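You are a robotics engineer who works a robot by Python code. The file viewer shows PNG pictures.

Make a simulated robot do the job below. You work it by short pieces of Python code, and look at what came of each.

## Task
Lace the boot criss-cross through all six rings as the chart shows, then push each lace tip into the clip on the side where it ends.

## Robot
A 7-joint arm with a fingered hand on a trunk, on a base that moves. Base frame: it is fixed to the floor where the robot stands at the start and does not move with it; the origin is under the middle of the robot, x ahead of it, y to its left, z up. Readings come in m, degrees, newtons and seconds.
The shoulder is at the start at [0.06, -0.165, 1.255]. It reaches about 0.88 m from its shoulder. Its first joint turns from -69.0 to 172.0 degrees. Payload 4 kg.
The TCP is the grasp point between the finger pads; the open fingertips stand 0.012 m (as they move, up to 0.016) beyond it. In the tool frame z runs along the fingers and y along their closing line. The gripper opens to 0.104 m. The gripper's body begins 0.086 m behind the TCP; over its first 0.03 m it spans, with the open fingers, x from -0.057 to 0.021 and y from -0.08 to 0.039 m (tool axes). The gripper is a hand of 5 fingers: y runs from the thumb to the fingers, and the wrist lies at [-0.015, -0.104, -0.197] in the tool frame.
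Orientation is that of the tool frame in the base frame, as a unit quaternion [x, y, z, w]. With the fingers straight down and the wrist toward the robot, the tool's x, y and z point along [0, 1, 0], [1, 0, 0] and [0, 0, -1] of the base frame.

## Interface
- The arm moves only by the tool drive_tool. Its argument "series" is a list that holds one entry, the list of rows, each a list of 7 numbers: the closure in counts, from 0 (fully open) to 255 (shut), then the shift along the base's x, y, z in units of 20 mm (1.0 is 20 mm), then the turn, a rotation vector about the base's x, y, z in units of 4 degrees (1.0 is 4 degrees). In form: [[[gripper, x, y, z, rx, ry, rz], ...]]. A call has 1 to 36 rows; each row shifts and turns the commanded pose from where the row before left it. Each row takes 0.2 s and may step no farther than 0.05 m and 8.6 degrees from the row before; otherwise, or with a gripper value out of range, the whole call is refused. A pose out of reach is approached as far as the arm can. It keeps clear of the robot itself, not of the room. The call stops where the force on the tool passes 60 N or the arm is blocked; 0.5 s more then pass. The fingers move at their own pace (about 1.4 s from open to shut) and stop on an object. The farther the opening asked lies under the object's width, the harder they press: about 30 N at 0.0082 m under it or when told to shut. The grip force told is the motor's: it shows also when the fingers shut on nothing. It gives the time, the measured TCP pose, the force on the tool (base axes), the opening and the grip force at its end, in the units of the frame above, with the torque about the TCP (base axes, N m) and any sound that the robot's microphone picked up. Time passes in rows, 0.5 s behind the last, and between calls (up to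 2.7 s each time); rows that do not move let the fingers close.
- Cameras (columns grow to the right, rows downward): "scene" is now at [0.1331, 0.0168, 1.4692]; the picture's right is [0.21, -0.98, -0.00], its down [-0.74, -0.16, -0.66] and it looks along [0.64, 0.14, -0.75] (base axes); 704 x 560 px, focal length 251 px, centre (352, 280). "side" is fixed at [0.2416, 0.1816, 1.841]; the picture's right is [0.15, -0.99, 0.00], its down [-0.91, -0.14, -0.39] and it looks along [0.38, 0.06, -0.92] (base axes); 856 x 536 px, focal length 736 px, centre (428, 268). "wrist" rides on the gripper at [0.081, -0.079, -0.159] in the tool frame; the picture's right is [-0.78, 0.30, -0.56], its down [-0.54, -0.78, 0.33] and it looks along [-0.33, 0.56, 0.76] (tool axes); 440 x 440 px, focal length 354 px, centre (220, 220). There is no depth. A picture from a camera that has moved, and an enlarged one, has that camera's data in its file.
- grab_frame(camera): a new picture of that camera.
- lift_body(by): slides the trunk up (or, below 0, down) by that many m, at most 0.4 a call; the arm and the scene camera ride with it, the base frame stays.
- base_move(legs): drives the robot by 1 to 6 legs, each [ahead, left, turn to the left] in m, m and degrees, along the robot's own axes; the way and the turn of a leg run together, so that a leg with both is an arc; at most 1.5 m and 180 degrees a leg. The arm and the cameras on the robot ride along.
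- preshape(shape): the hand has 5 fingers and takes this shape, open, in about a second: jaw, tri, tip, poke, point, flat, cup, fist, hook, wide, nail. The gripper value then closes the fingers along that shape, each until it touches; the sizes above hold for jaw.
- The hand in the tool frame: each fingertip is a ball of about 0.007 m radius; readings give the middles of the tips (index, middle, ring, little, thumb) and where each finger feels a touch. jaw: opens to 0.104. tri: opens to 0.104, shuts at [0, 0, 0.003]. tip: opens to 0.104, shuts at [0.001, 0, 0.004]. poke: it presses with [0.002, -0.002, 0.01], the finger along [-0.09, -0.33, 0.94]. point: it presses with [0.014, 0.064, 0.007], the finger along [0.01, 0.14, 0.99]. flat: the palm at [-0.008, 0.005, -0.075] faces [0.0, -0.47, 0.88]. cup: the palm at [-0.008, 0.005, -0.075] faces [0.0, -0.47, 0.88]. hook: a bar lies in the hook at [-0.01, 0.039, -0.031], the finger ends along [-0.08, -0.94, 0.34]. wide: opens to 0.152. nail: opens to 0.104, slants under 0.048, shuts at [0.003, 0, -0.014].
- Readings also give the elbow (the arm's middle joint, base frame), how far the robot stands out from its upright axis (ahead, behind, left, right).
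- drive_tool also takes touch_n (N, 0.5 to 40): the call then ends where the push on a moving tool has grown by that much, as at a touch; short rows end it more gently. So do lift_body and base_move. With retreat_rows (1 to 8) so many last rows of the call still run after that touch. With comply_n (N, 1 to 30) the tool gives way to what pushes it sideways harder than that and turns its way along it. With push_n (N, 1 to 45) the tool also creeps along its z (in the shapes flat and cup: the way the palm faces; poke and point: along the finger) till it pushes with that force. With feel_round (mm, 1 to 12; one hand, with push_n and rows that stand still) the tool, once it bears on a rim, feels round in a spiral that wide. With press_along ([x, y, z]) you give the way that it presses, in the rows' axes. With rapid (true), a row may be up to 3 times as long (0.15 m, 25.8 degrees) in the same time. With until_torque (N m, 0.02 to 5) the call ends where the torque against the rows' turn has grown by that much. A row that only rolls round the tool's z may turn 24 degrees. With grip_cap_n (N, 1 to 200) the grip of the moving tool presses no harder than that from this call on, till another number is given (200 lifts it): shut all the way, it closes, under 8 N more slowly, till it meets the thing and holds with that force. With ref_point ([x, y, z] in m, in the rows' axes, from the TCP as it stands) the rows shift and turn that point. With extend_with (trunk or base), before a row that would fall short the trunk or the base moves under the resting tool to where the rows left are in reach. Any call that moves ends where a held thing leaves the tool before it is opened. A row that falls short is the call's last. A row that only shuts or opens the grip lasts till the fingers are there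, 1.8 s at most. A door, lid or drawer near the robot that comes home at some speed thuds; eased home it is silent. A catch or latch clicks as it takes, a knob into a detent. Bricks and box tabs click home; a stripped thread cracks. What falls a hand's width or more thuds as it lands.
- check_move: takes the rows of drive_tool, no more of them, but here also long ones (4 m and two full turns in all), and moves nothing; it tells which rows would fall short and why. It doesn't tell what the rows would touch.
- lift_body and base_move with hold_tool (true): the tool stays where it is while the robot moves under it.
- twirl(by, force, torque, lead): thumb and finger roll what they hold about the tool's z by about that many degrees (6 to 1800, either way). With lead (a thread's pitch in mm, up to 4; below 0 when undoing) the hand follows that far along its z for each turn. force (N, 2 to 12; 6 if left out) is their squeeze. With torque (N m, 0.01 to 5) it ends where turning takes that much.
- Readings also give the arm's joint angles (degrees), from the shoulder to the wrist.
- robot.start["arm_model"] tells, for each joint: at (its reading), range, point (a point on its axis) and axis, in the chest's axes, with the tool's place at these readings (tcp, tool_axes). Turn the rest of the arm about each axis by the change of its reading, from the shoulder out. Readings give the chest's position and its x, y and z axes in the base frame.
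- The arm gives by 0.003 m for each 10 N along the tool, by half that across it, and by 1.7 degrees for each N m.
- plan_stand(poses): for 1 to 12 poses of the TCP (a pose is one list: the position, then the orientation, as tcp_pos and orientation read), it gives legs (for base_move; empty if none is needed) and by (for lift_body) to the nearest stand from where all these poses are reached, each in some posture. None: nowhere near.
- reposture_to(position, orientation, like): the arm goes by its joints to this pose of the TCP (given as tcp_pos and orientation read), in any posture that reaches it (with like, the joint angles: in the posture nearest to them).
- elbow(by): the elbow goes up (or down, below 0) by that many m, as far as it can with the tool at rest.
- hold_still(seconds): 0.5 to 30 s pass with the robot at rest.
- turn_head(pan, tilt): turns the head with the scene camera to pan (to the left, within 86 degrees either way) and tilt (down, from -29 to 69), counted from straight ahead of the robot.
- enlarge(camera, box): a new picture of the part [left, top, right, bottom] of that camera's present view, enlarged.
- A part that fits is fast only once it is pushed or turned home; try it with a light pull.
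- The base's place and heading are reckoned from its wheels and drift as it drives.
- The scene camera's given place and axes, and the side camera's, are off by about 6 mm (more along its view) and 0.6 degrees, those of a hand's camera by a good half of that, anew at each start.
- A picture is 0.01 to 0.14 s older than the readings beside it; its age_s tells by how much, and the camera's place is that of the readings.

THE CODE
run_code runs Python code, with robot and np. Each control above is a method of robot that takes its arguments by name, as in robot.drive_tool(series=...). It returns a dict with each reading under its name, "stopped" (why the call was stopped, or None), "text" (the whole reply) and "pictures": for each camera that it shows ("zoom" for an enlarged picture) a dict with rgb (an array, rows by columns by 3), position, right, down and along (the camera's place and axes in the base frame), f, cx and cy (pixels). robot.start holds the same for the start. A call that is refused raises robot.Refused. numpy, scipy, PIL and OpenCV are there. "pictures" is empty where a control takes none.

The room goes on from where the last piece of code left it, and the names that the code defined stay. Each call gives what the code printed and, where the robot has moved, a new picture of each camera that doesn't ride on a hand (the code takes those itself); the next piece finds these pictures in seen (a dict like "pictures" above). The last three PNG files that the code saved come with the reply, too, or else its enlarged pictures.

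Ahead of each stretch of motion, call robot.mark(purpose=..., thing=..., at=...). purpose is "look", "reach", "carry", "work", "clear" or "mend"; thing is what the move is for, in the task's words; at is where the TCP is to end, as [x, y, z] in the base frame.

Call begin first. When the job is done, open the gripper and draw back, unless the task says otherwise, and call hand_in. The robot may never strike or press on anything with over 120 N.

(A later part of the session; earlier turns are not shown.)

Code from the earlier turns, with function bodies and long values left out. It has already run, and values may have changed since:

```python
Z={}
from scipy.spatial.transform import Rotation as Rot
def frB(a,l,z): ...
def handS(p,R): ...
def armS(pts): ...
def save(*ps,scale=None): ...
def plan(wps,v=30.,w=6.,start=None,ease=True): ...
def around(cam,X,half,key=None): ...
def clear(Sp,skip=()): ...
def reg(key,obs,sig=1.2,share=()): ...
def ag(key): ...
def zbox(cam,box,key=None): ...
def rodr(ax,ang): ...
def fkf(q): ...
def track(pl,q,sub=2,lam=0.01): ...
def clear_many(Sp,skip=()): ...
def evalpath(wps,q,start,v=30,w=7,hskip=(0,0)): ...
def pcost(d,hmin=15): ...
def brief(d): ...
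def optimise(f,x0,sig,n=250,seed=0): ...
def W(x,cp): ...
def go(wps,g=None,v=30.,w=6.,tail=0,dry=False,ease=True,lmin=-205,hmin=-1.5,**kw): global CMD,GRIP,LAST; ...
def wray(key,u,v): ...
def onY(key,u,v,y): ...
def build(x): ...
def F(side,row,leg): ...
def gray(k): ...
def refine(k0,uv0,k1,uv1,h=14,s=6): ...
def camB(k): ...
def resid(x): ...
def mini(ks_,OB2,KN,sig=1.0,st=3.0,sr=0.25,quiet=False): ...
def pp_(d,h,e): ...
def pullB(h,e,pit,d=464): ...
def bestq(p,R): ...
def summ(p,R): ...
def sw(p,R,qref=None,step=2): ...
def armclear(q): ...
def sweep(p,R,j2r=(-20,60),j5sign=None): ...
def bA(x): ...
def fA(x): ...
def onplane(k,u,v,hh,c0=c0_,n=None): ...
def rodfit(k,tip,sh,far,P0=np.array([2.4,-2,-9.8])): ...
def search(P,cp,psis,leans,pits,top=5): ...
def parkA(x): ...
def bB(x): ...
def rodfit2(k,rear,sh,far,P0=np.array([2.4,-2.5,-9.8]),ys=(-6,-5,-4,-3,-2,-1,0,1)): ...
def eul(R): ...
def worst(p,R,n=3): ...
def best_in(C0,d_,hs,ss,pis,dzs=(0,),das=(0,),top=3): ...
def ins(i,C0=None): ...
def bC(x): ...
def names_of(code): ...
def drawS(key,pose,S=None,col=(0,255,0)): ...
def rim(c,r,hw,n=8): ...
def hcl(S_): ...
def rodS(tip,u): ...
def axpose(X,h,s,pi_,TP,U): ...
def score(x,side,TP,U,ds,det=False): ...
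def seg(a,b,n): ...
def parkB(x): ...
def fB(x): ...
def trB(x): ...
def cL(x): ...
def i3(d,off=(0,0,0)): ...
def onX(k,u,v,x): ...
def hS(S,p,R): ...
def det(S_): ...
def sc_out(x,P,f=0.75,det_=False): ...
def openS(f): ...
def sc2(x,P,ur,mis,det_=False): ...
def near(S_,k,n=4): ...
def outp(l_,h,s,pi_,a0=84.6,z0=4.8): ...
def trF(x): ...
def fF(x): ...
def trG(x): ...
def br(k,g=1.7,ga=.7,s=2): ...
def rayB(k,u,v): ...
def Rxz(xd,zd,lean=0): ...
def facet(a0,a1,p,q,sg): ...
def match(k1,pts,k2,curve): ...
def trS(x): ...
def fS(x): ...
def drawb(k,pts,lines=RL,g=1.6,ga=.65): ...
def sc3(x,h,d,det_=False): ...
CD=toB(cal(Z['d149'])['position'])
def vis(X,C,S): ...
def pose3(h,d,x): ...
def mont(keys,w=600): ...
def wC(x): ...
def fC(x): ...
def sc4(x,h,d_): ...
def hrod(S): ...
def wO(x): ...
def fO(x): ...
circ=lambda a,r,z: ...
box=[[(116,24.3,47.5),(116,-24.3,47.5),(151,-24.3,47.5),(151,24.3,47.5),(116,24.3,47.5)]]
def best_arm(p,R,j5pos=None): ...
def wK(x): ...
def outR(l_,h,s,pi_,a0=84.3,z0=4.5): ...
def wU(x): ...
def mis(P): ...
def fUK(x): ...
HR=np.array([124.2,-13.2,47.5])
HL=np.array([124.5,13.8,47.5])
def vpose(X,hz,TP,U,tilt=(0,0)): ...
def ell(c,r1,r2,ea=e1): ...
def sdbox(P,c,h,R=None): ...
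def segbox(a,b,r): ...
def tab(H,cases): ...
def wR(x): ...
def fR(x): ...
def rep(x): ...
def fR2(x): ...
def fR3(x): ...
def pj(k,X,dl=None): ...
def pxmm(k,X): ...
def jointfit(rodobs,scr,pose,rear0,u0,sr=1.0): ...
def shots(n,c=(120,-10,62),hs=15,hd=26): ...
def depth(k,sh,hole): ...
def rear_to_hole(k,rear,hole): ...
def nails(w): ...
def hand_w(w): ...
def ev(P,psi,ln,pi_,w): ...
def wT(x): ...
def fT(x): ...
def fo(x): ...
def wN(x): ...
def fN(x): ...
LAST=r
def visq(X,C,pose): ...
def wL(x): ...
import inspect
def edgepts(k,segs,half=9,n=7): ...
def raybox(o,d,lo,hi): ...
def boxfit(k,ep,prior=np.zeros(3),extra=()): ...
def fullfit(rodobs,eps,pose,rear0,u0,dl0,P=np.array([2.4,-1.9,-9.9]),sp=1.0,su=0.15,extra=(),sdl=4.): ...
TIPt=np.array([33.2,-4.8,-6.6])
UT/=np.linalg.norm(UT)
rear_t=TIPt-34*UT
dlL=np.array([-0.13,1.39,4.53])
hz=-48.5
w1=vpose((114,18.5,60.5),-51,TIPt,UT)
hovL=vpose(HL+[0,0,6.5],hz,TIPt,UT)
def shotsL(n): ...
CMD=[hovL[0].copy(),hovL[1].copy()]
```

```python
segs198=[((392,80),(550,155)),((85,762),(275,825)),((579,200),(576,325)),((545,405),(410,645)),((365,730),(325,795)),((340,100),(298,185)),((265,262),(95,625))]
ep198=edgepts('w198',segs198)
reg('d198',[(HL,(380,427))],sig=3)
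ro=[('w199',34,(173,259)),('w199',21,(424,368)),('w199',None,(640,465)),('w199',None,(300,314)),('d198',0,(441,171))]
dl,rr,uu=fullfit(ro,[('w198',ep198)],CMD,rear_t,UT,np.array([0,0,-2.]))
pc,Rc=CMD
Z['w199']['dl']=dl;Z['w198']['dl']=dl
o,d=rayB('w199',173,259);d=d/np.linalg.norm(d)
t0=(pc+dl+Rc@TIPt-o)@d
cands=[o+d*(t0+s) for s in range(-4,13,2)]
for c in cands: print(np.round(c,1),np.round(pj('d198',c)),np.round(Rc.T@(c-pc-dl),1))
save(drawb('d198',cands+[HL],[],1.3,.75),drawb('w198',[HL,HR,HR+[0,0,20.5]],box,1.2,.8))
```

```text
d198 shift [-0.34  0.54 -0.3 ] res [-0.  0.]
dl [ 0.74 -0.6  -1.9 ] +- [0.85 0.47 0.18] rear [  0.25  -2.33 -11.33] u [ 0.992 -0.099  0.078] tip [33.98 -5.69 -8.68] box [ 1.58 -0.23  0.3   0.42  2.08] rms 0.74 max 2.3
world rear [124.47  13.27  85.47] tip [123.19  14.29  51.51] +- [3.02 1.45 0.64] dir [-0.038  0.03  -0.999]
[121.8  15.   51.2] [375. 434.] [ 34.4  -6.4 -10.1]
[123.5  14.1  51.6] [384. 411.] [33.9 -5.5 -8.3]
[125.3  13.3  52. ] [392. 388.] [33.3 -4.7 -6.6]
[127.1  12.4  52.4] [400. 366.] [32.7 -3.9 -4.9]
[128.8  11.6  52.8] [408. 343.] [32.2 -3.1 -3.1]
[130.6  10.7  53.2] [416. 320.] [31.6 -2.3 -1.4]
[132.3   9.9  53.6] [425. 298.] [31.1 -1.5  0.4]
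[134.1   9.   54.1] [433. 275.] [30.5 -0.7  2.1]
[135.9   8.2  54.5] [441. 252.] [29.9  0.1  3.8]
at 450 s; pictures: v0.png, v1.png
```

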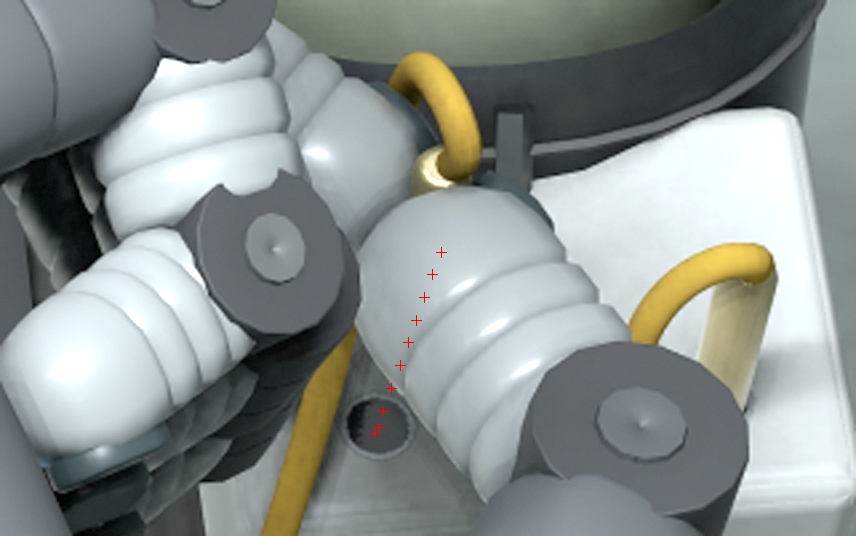

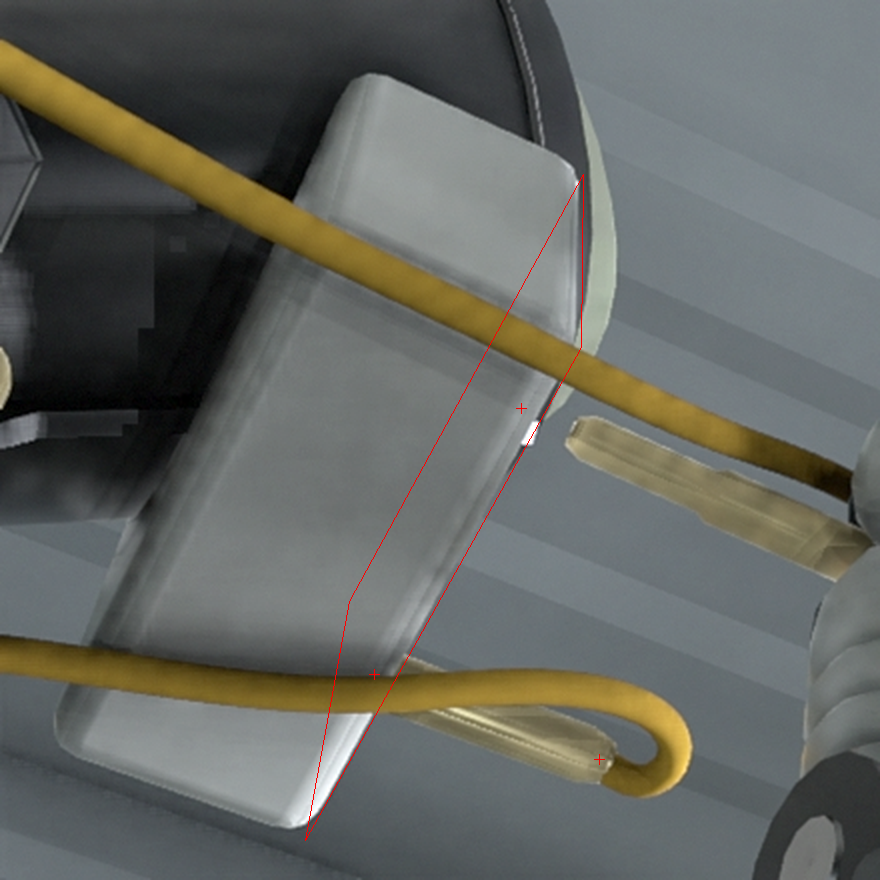

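```python
from PIL import Image
def avgz(cam,box_,n=6,key=None):
    ims=[zbox(cam,box_,key)['rgb'].astype(float) for _ in range(n)];return np.mean(ims,0)
A=avgz('wrist',[150,240,223,313],6,'w200')
print(Z['w200']['f'])
def crop(A,b,lo=None,hi=None,S=880):
    c=A[b[1]:b[3],b[0]:b[2]];lo=np.percentile(c,0.5) if lo is None else lo;hi=np.percentile(c,99.8) if hi is None else hi
    c=np.clip((c-lo)/(hi-lo),0,1)*255;return Image.fromarray(c.astype(np.uint8)).resize((S,int(S*c.shape[0]/c.shape[1])),Image.BICUBIC)
B=avgz('side',[498,152,538,177],8,'d200');Z['d200']['dl']=Z['d198']['dl']
save(crop(A,(75,105,155,185)),crop(A,(170,140,400,320)),crop(B,(250,150,520,420)))
```

```text
2135.6
at 450 s; pictures: v0.png, v1.png, v2.png
```

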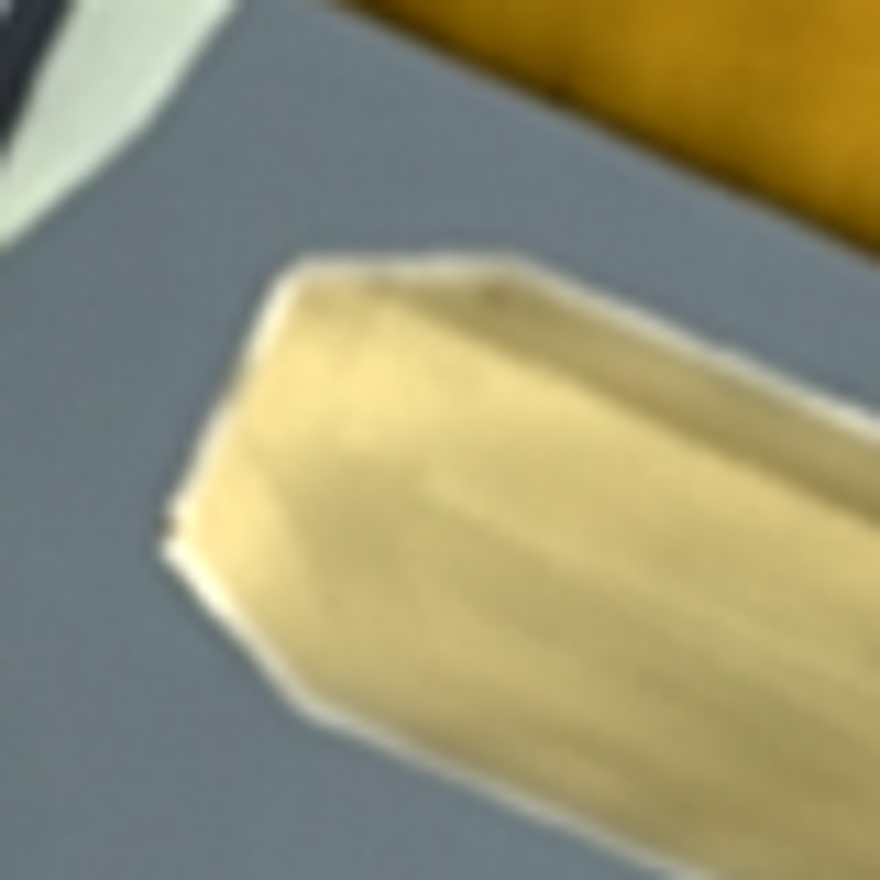

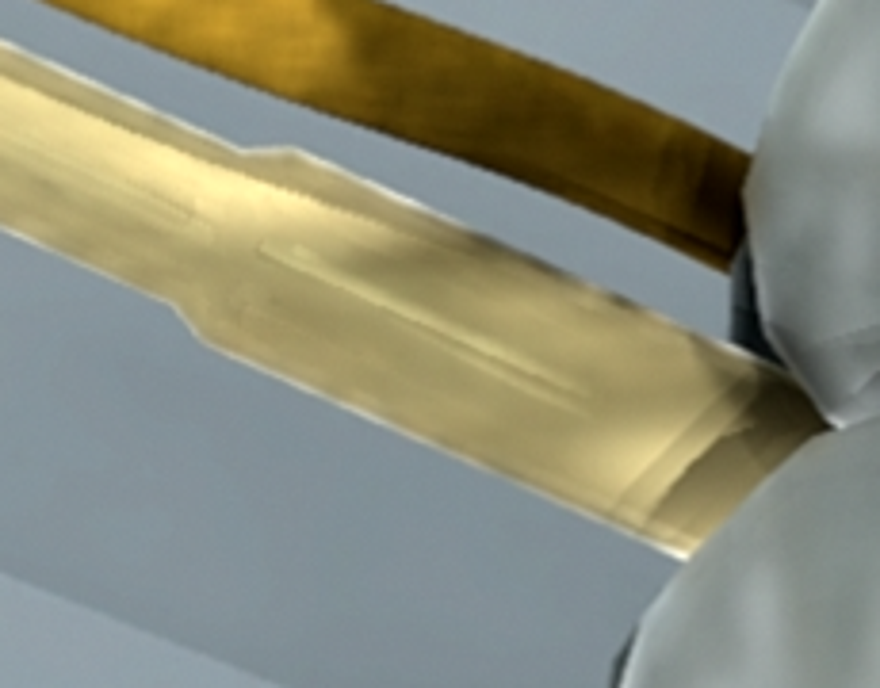

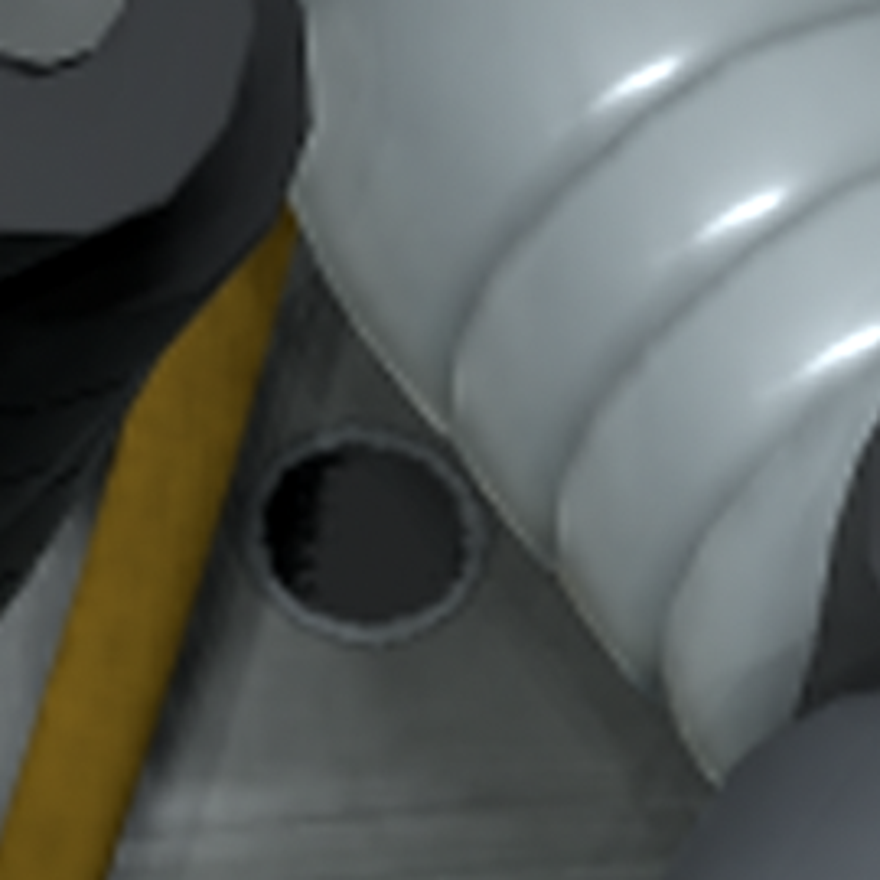

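```python
pc,Rc=CMD;S=handS(pc+dl,Rc)
rearW=pc+dl+Rc@rr
for s in range(0,11,2):
    c=o+d*(t0+s);u_=(c-rearW)/np.linalg.norm(c-rearW);print(s,np.round(c,1),'u.ray',round(u_@d,3),'len',round(np.linalg.norm(c-rearW),1),'vis',vis(c,CD,S),'u',np.round(Rc.T@u_,3))
c=o+d*(t0+6);TIPn=Rc.T@(c-pc-dl);Un=TIPn-np.array([-0.9,-1.8,-10.8]);print(TIPn,np.linalg.norm(Un));Un/=np.linalg.norm(Un)
for h in (-54,-48,-44,-40,-36,-32,-28):
    hv=vpose(HL+[0,0,5],h,TIPn,Un);en=vpose(HL-[0,0,17],h,TIPn,Un)
    pl=plan([hv,en],20,6,start=(pc+dl,Rc));o_,P_=track(pl,LAST['joint angles'])
    S=handS(*hv);S2=handS(*en)
    print(h,'vis tip',[vis(hv[0]+hv[1]@(TIPn+Rc.T@d*s),CD,S) for s in (-2,0,2)],'hole',vis(HL,CD,S),'clear',clear(S),clear(S2),det(S2),'q',np.round(o_[-1,:10]),'margin',round(o_[:,10].min()),'arm',min(clear(armS(x_),('wall',)) for x_ in P_[::2]))
```

```text
0 [125.3  13.3  52. ] u.ray -0.182 len 33.5 vis 2.7 u [ 0.987 -0.072  0.141]
2 [127.1  12.4  52.4] u.ray -0.124 len 33.2 vis 1.5 u [ 0.98  -0.048  0.195]
4 [128.8  11.6  52.8] u.ray -0.064 len 33.0 vis 0.4 u [ 0.968 -0.024  0.249]
6 [130.6  10.7  53.2] u.ray -0.003 len 32.9 vis -1.2 u [0.953 0.001 0.302]
8 [132.3   9.9  53.6] u.ray 0.058 len 33.0 vis -2.7 u [0.935 0.026 0.354]
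10 [134.1   9.   54.1] u.ray 0.118 len 33.1 vis -3.8 u [0.913 0.05  0.405]
[31.6187 -2.2923 -1.3823] 33.85853156333897
-54 vis tip [3.0, 1.5, 0.2] hole 3.3 clear (7.5, 'tipR') (5.0, 'tipR') {} q [  44.   58.  -61.  118.  -12.  -69.    6. -270. -148.  138.] margin 25 arm (65.5, 'toe')
-48 vis tip [2.9, 3.0, 1.9] hole 3.0 clear (6.7, 'tipR') (3.5, 'tipR') {} q [  44.   62.  -62.  118.  -12.  -61.    7. -285. -161.  152.] margin 24 arm (65.8, 'toe')
-44 vis tip [-0.8, -0.4, -0.0] hole -0.8 clear (6.0, 'tipR') (2.5, 'tipR') {} q [  43.   65.  -62.  119.  -11.  -55.    7. -294. -168.  161.] margin 24 arm (65.6, 'toe')
-40 vis tip [-4.4, -4.1, -3.6] hole -4.7 clear (5.2, 'tipR') (1.5, 'tipR') {} q [  43.   67.  -62.  119.  -11.  -49.    8. -303. -175.  170.] margin 24 arm (65.4, 'toe')
-36 vis tip [-8.0, -7.6, -7.0] hole -8.4 clear (4.5, 'tipR') (0.5, 'toe') {} q [  43.   69.  -63.  118.  -12.  -43.    9. -312. -180.  178.] margin 24 arm (64.5, 'toe')
-32 vis tip [-11.4, -10.8, -10.1] hole -12.0 clear (3.9, 'tipR') (-4.7, 'toe') {} q [  43.   71.  -63.  118.  -12.  -37.    9. -319. -185.  186.] margin 24 arm (64.4, 'toe')
-28 vis tip [-14.4, -13.5, -12.6] hole -15.3 clear (3.3, 'tipR') (-10.0, 'toe') {} q [  43.   73.  -63.  117.  -13.  -31.   10. -326. -188.  193.] margin 24 arm (60.0, 'toe')
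at 450 s; pictures: none, as the robot has not moved
```

```python
CMD[0]=CMD[0]+dl
TIPt=TIPn.copy();UT=Un.copy();rear_t=TIPt-34*UT;hz=-45.5
hovL=vpose(HL+[0,0,5],hz,TIPt,UT)
robot.mark(purpose="carry", thing="left lace tip upright over the left clip hole", at=[float(v) for v in frB(*hovL[0])])
pl=plan([hovL],3,2.2,start=tuple(CMD));print([np.round(p+R@TIPt,1).tolist() for p,R in zip(pl[0],pl[1])])
r=go([hovL],v=3,w=2.2,tail=1,hmin=3)
CMD=[hovL[0].copy(),hovL[1].copy()]
def shotsL(n):
    zbox('wrist',[80,195,210,335],'w%d'%n);zbox('wrist',[150,240,230,320],'w%db'%n);around('side',np.array((124,12,68.)),20,'d%d'%n);Z['d%d'%n]['dl']=Z['d198']['dl']
    save(br('w%d'%n,1.2,.8),br('w%db'%n,1.4,.8),br('d%d'%n,1.4,.72))
    pc,Rc=CMD;print([np.round(pj('d%d'%n,X)).tolist() for X in (HL,pc+Rc@TIPt,pc+Rc@rear_t)])
shotsL(201)
```

```text
[[130.1, 11.0, 53.1], [129.2, 11.5, 53.0], [128.1, 12.0, 52.8], [127.0, 12.6, 52.7], [125.9, 13.1, 52.6], [125.0, 13.6, 52.5], [124.5, 13.8, 52.5]]
rows 8 hand ((5.0, 'tipR'), 0, 7) elbow l min -168 joint margin 24 err 0.1 arm (62.4, 'toe') end [  46.   65.  -61.  120.   -8.  -59.    5. -289. -168.  166.]
t 451.2 stop None tcpB [131.1   7.1  80.8] F [-0.6, -0.1, 0.0] w 0.0 gf 15.0 q [45.3, 64.2, -61.1, 120.3, -8.6, -58.9, 4.7] elbow [-292. -165.  166.] tips [0.0041, 0.004, -0.0134] [0.0032, -0.0093, -0.0148] chestz 1.2551
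    touch: [[0.0022, -0.0005, -0.0092], -, -, -, [0.0018, -0.0041, -0.0096]]
    joints allow a turn about the tool's z of: [230.0, -200.0]
read-cmd [-1.77 -0.78 -1.76] [-0.07 -0.    0.02]
[[380.0, 395.0], [387.0, 362.0], [437.0, 131.0]]
at 451 s; pictures: scene, side, v0.png, v1.png, v2.png
```

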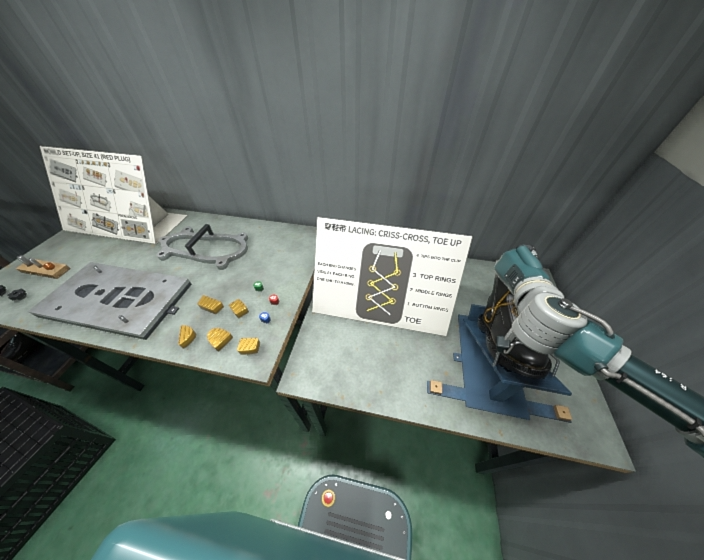

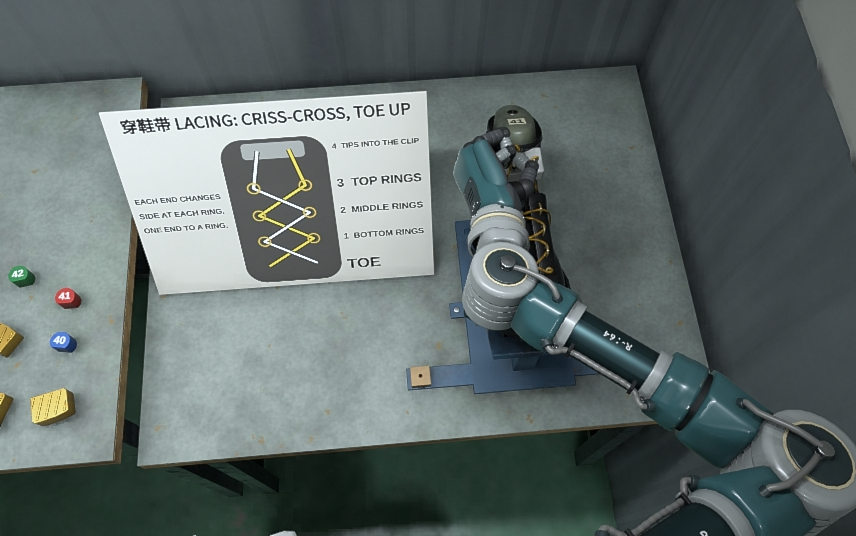

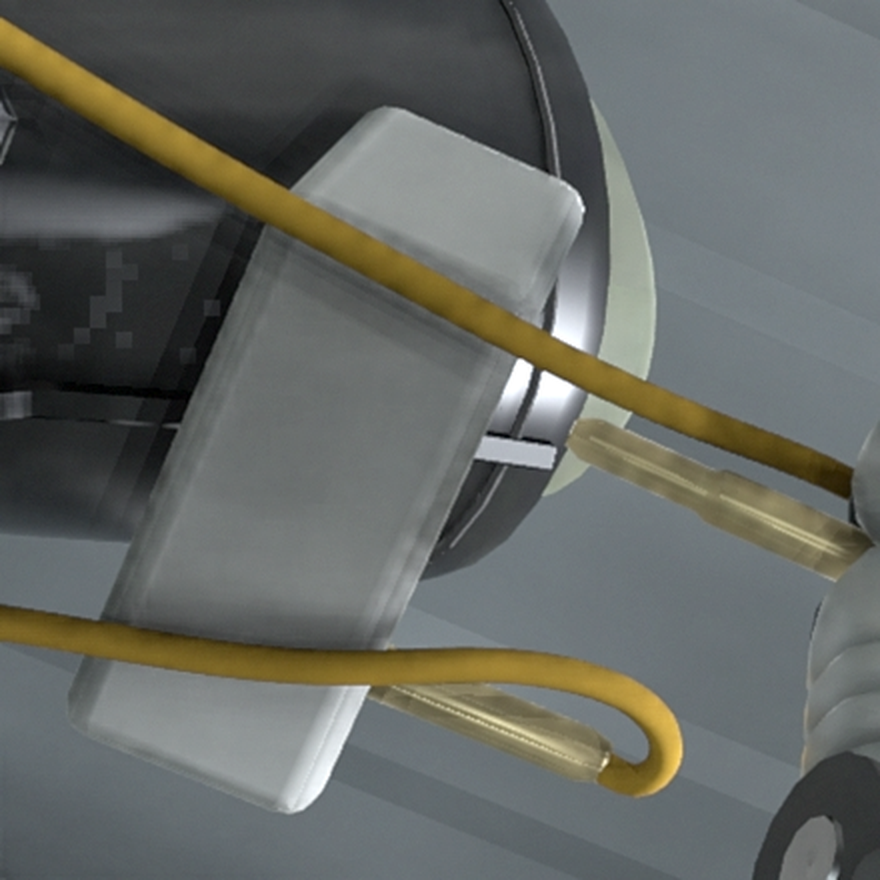

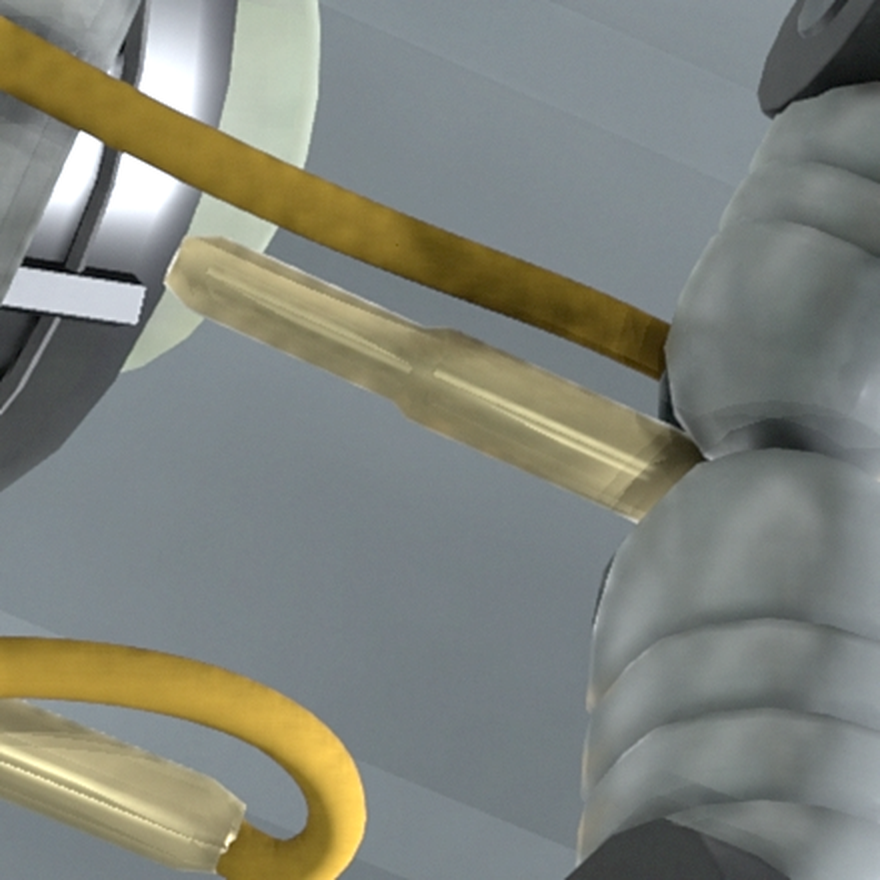

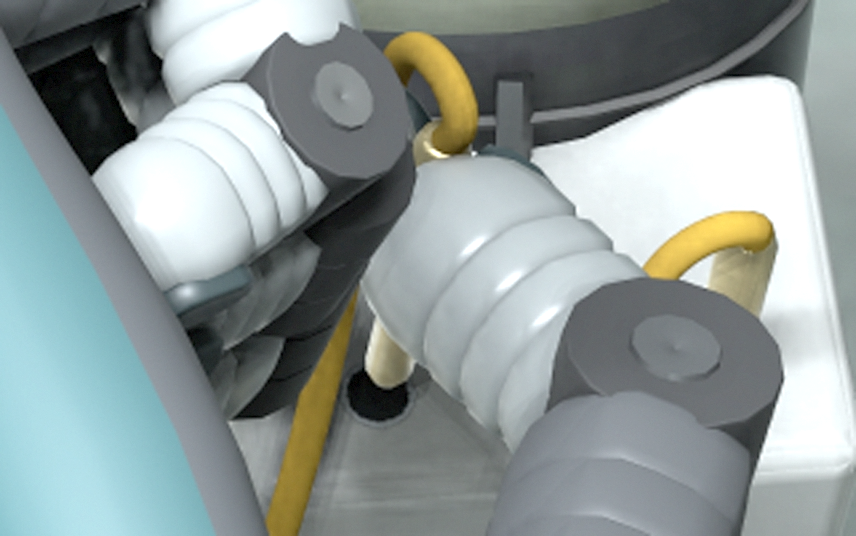

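```python
B=avgz('side',[498,152,538,177],8,'d202');Z['d202']['dl']=Z['d198']['dl']
print([np.round(pj('d202',X),1).tolist() for X in (HL,)])
im=crop(B,(280,200,460,380),S=900)
segs201=[((410,114),(555,181)),((95,745),(275,808)),((573,235),(537,295)),((505,372),(392,630)),((358,700),(322,780)),((365,122),(305,178)),((258,242),(108,600))]
ep201=edgepts('w201',segs201)
ro=[('w201b',34,(175,262)),('w201b',21,(424,369)),('w201b',None,(640,466)),('w201b',None,(300,316)),('d201',0,(441,139)),('d201',34,(385.5,377))]
dl,rr,uu=fullfit(ro,[('w201',ep201)],CMD,rear_t,UT,np.array([0,0,0.]))
Z['w201']['dl']=dl
save(im,drawb('w201',[HL,HR,HR+[0,0,20.5]],box,1.2,.8))
```

```text
[[364.0, 315.0]]
dl [-0.63 -0.37  1.33] +- [0.83 0.38 0.08] rear [ -0.8   -2.29 -11.56] u [ 0.967 -0.02   0.256] tip [32.06 -2.97 -2.86] box [ 1.73  0.04  0.36 -0.46  1.97] rms 0.82 max 4.4
world rear [122.99  13.63  87.79] tip [122.31  14.06  53.8 ] +- [0.29 0.2  0.2 ] dir [-0.02   0.013 -1.   ]
at 451 s; pictures: v0.png, v1.png
```

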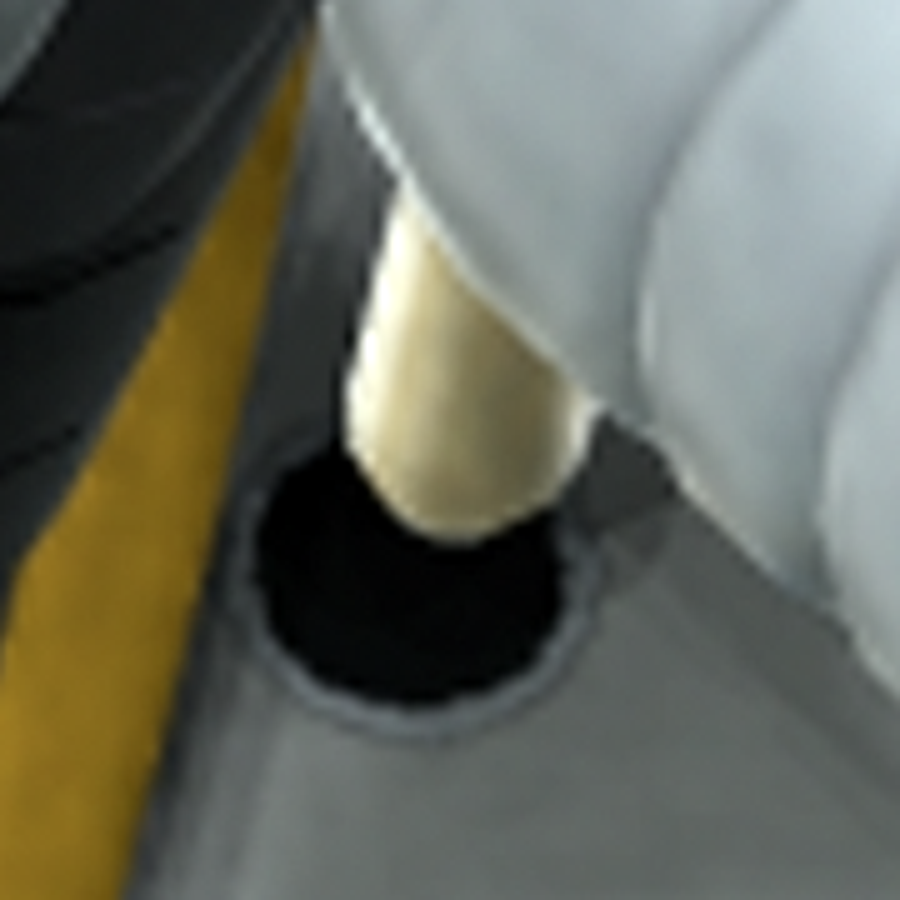

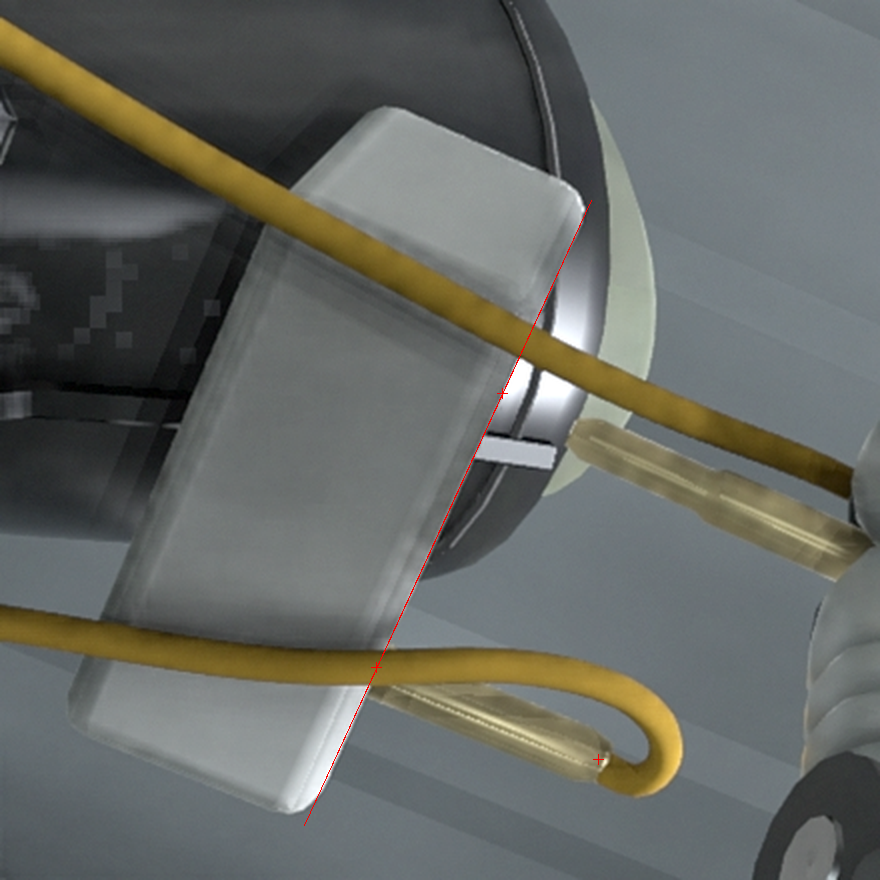

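```python
CMD[0]=CMD[0]+dl
UT=uu.copy();rear_t=rr.copy();TIPt=rr+34*uu
pc,Rc=CMD
def tipto(X,R=None):
    R=CMD[1] if R is None else R;return (np.array(X,float)-R@TIPt,R.copy())
Rv=vpose(HL,hz,TIPt,UT)[1];print(np.degrees(np.linalg.norm(Rot.from_matrix(Rv@Rc.T).as_rotvec())))
tg=tipto(HL+[0,0,2.3],Rv)
robot.mark(purpose="work", thing="push the left lace tip into the left clip hole", at=[float(v) for v in frB(*tipto(HL-[0,0,13.5],Rv)[0])])
r=go([tg],v=1.6,w=1,tail=1,hmin=1,touch_n=2.5)
if not r['stopped']: CMD=[tg[0].copy(),tg[1].copy()]
shotsL(203)
```

```text
1.3634327213411535
rows 6 hand ((4.0, 'tipR'), 4, 5) elbow l min -169 joint margin 24 err 0.0 arm (82.3, 'toe') end [  45.   64.  -61.  120.  -10.  -58.    6. -290. -167.  162.]
t 452.7 stop None tcpB [132.8   7.8  75.3] F [-0.1, -0.6, -0.1] w 0.0 gf 15.5 q [44.2, 63.8, -61.4, 119.7, -11.3, -58.6, 5.6] elbow [-291. -164.  162.] tips [0.0041, 0.004, -0.0134] [0.0032, -0.0093, -0.0148] chestz 1.2551
    touch: [[0.0025, -0.0004, -0.0088], -, -, -, [0.0015, -0.0043, -0.0094]]
    joints allow a turn about the tool's z of: [220.0, -200.0]
read-cmd [-0.99  0.18 -4.87] [-0.09  0.36  0.03]
[[380.0, 395.0], [383.0, 380.0], [433.0, 150.0]]
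at 453 s; pictures: scene, side, v0.png, v1.png, v2.png
```

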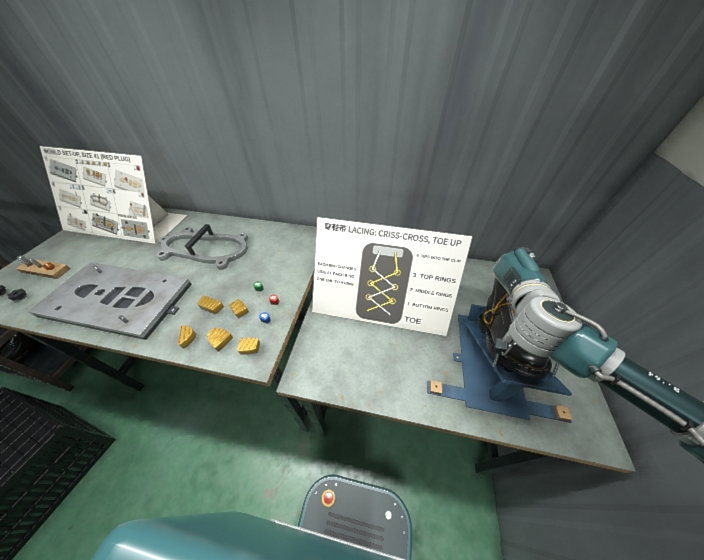

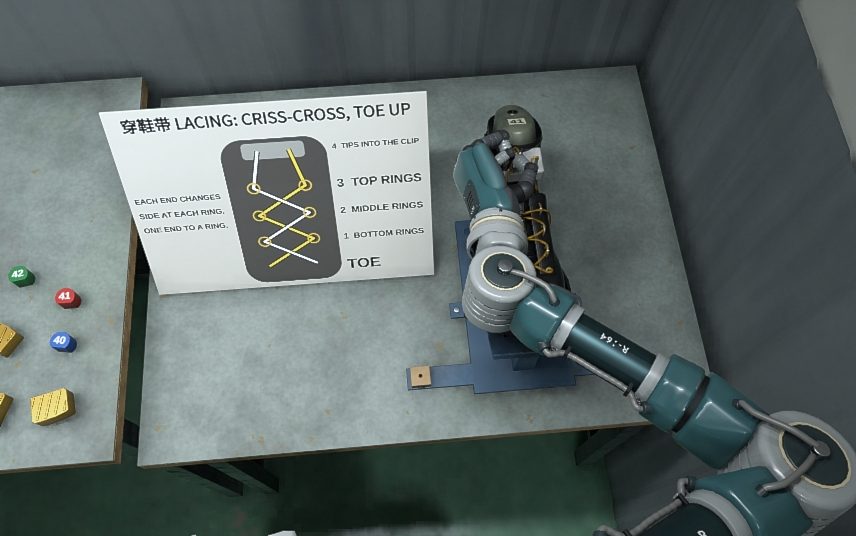

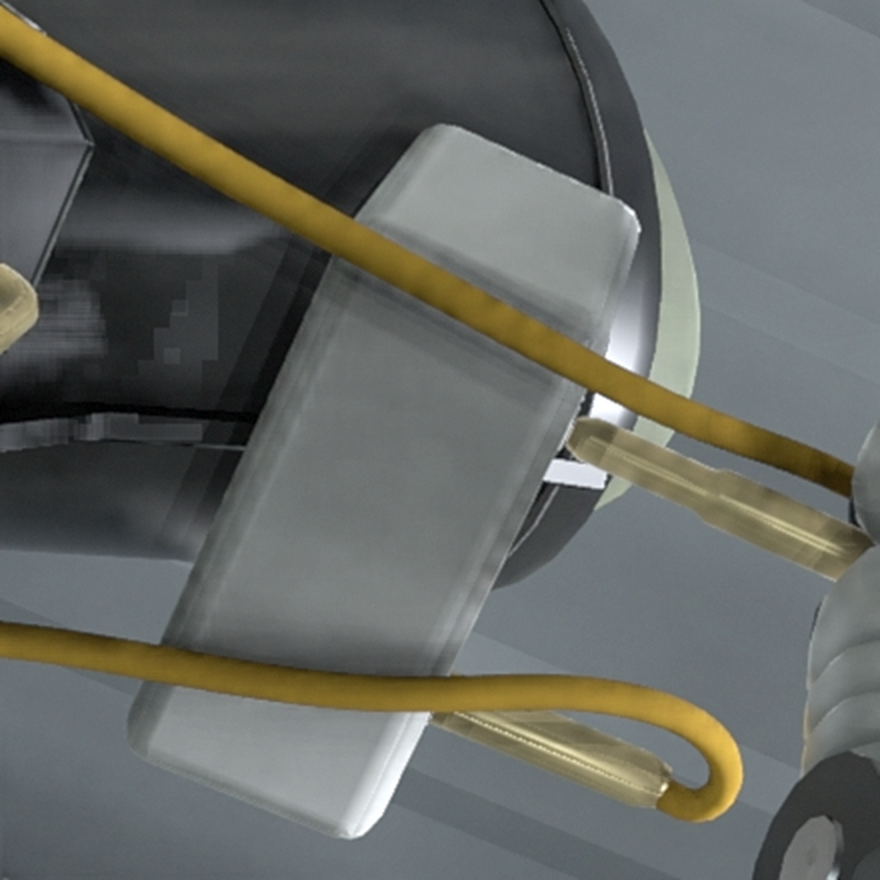

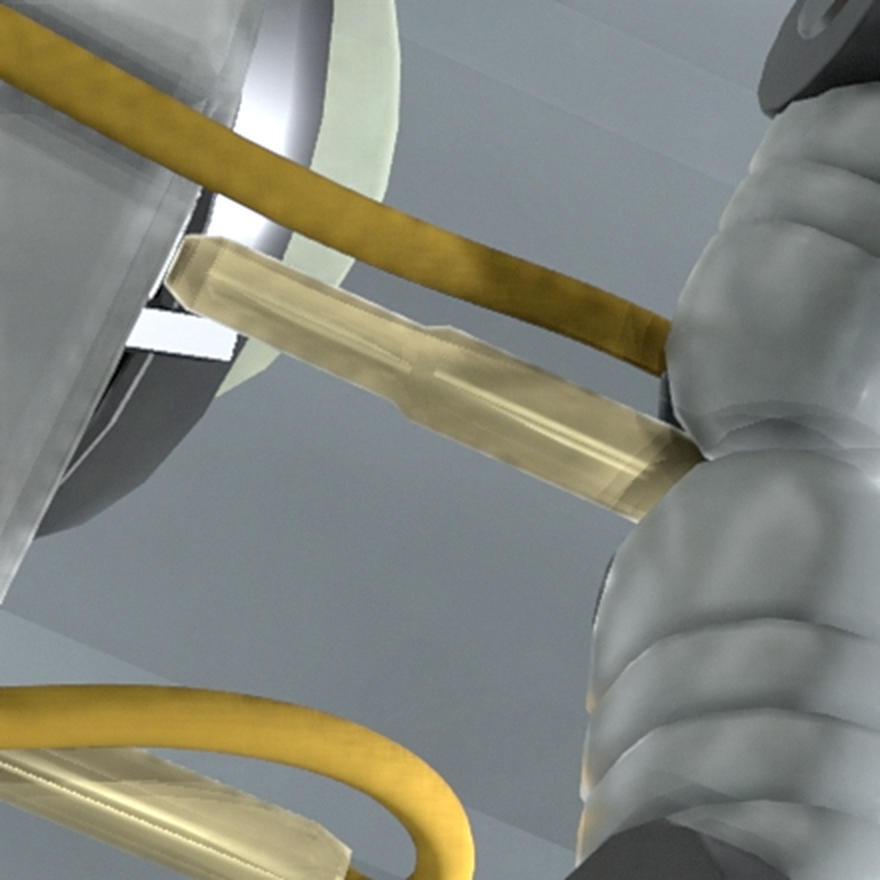

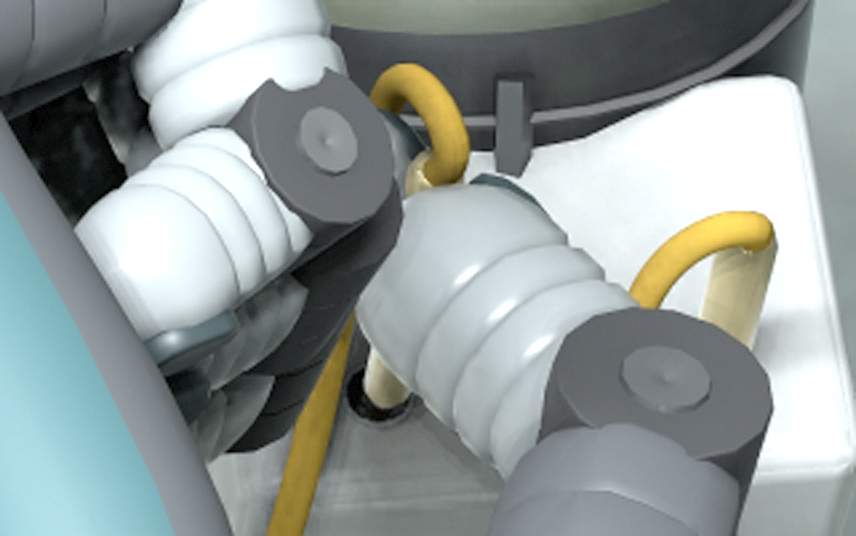

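```python
CMD[0]=CMD[0]+np.array([-0.3,-0.2,-2.0])
tg=tipto(HL-[0,0,6])
r=go([tg],v=1.6,w=1,tail=2,hmin=1,touch_n=3.0)
if not r['stopped']: CMD=[tg[0].copy(),tg[1].copy()]
print(r['text'][:900])
shotsL(204)
```

```text
rows 8 hand ((2.3, 'tipR'), 2, 6) elbow l min -167 joint margin 24 err 0.0 arm (75.8, 'toe') end [  44.   64.  -61.  119.  -12.  -58.    6. -290. -166.  159.]
t 454.5 stop None tcpB [134.4   8.1  70. ] F [-1.2, -1.1, 1.7] w 0.0 gf 15.1 q [43.7, 63.1, -61.6, 119.0, -12.2, -58.4, 5.9] elbow [-290. -163.  161.] tips [0.0041, 0.004, -0.0134] [0.0021, -0.0093, -0.0143] chestz 1.2551
    mean force: [-0.27, -0.74, 0.76]
    touch: [[0.0004, -0.0007, -0.0092], -, -, -, [0.0028, -0.0039, -0.0082]]
    joints allow a turn about the tool's z of: [220.0, -200.0]
read-cmd [ 0.54  0.51 -1.87] [-0.09  0.36  0.03]
time_s: 454.5
tcp_pos: [0.7403, 0.1444, 1.0522]
orientation: [0.22, 0.762, -0.16, 0.587]
contact_force: [-1.2, -1.1, 1.7]
mean force: [-0.27, -0.74, 0.76]
moment: [-0.05, 0.04, 0.02]
width: 0.0
grasp_force: 15.1
shape: nail
fingertips: [[0.0041, 0.004, -0.0134], [-0.0086, -0.0034, -0.0589], [-0.0248, -0.004, -0.0651], [-0.0377, -0.0058, -0.0694], [0.0021, -0.0093, -0.0143]]
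touch: [[0.0004, -0.0007, -0.0092], -, -, -, [0.0028, -0.0039, -0.0082]]
joint angles: [43.7, 63.1, -61.6, 119.0, -12.2, -58.4, 5.9]
elbow: [0.3708, -0.1255, 1.143]
joints allow a turn about the tool's z of: [220.0, -200.0]
trunk travel left (down, up): [-0.75, 0.16]
robot x, y, heading: [0.0812, 0.2789, 13.3]
stands out: [0.62, 0.24, 0.24, 0.54]
chest position: [0.0865, 0.2752, 1.2551]
chest axes: [[0.9721, 0.2346, -0.0016], [-0.2346, 0.9721, 0.0033], [0.0024, -0.0028, 1.0]]
head pan, tilt: [12.1, 48.8]
[[380.0, 395.0], [372.0, 434.0], [421.0, 208.0]]
at 455 s; pictures: scene, side, v0.png, v1.png, v2.png
```

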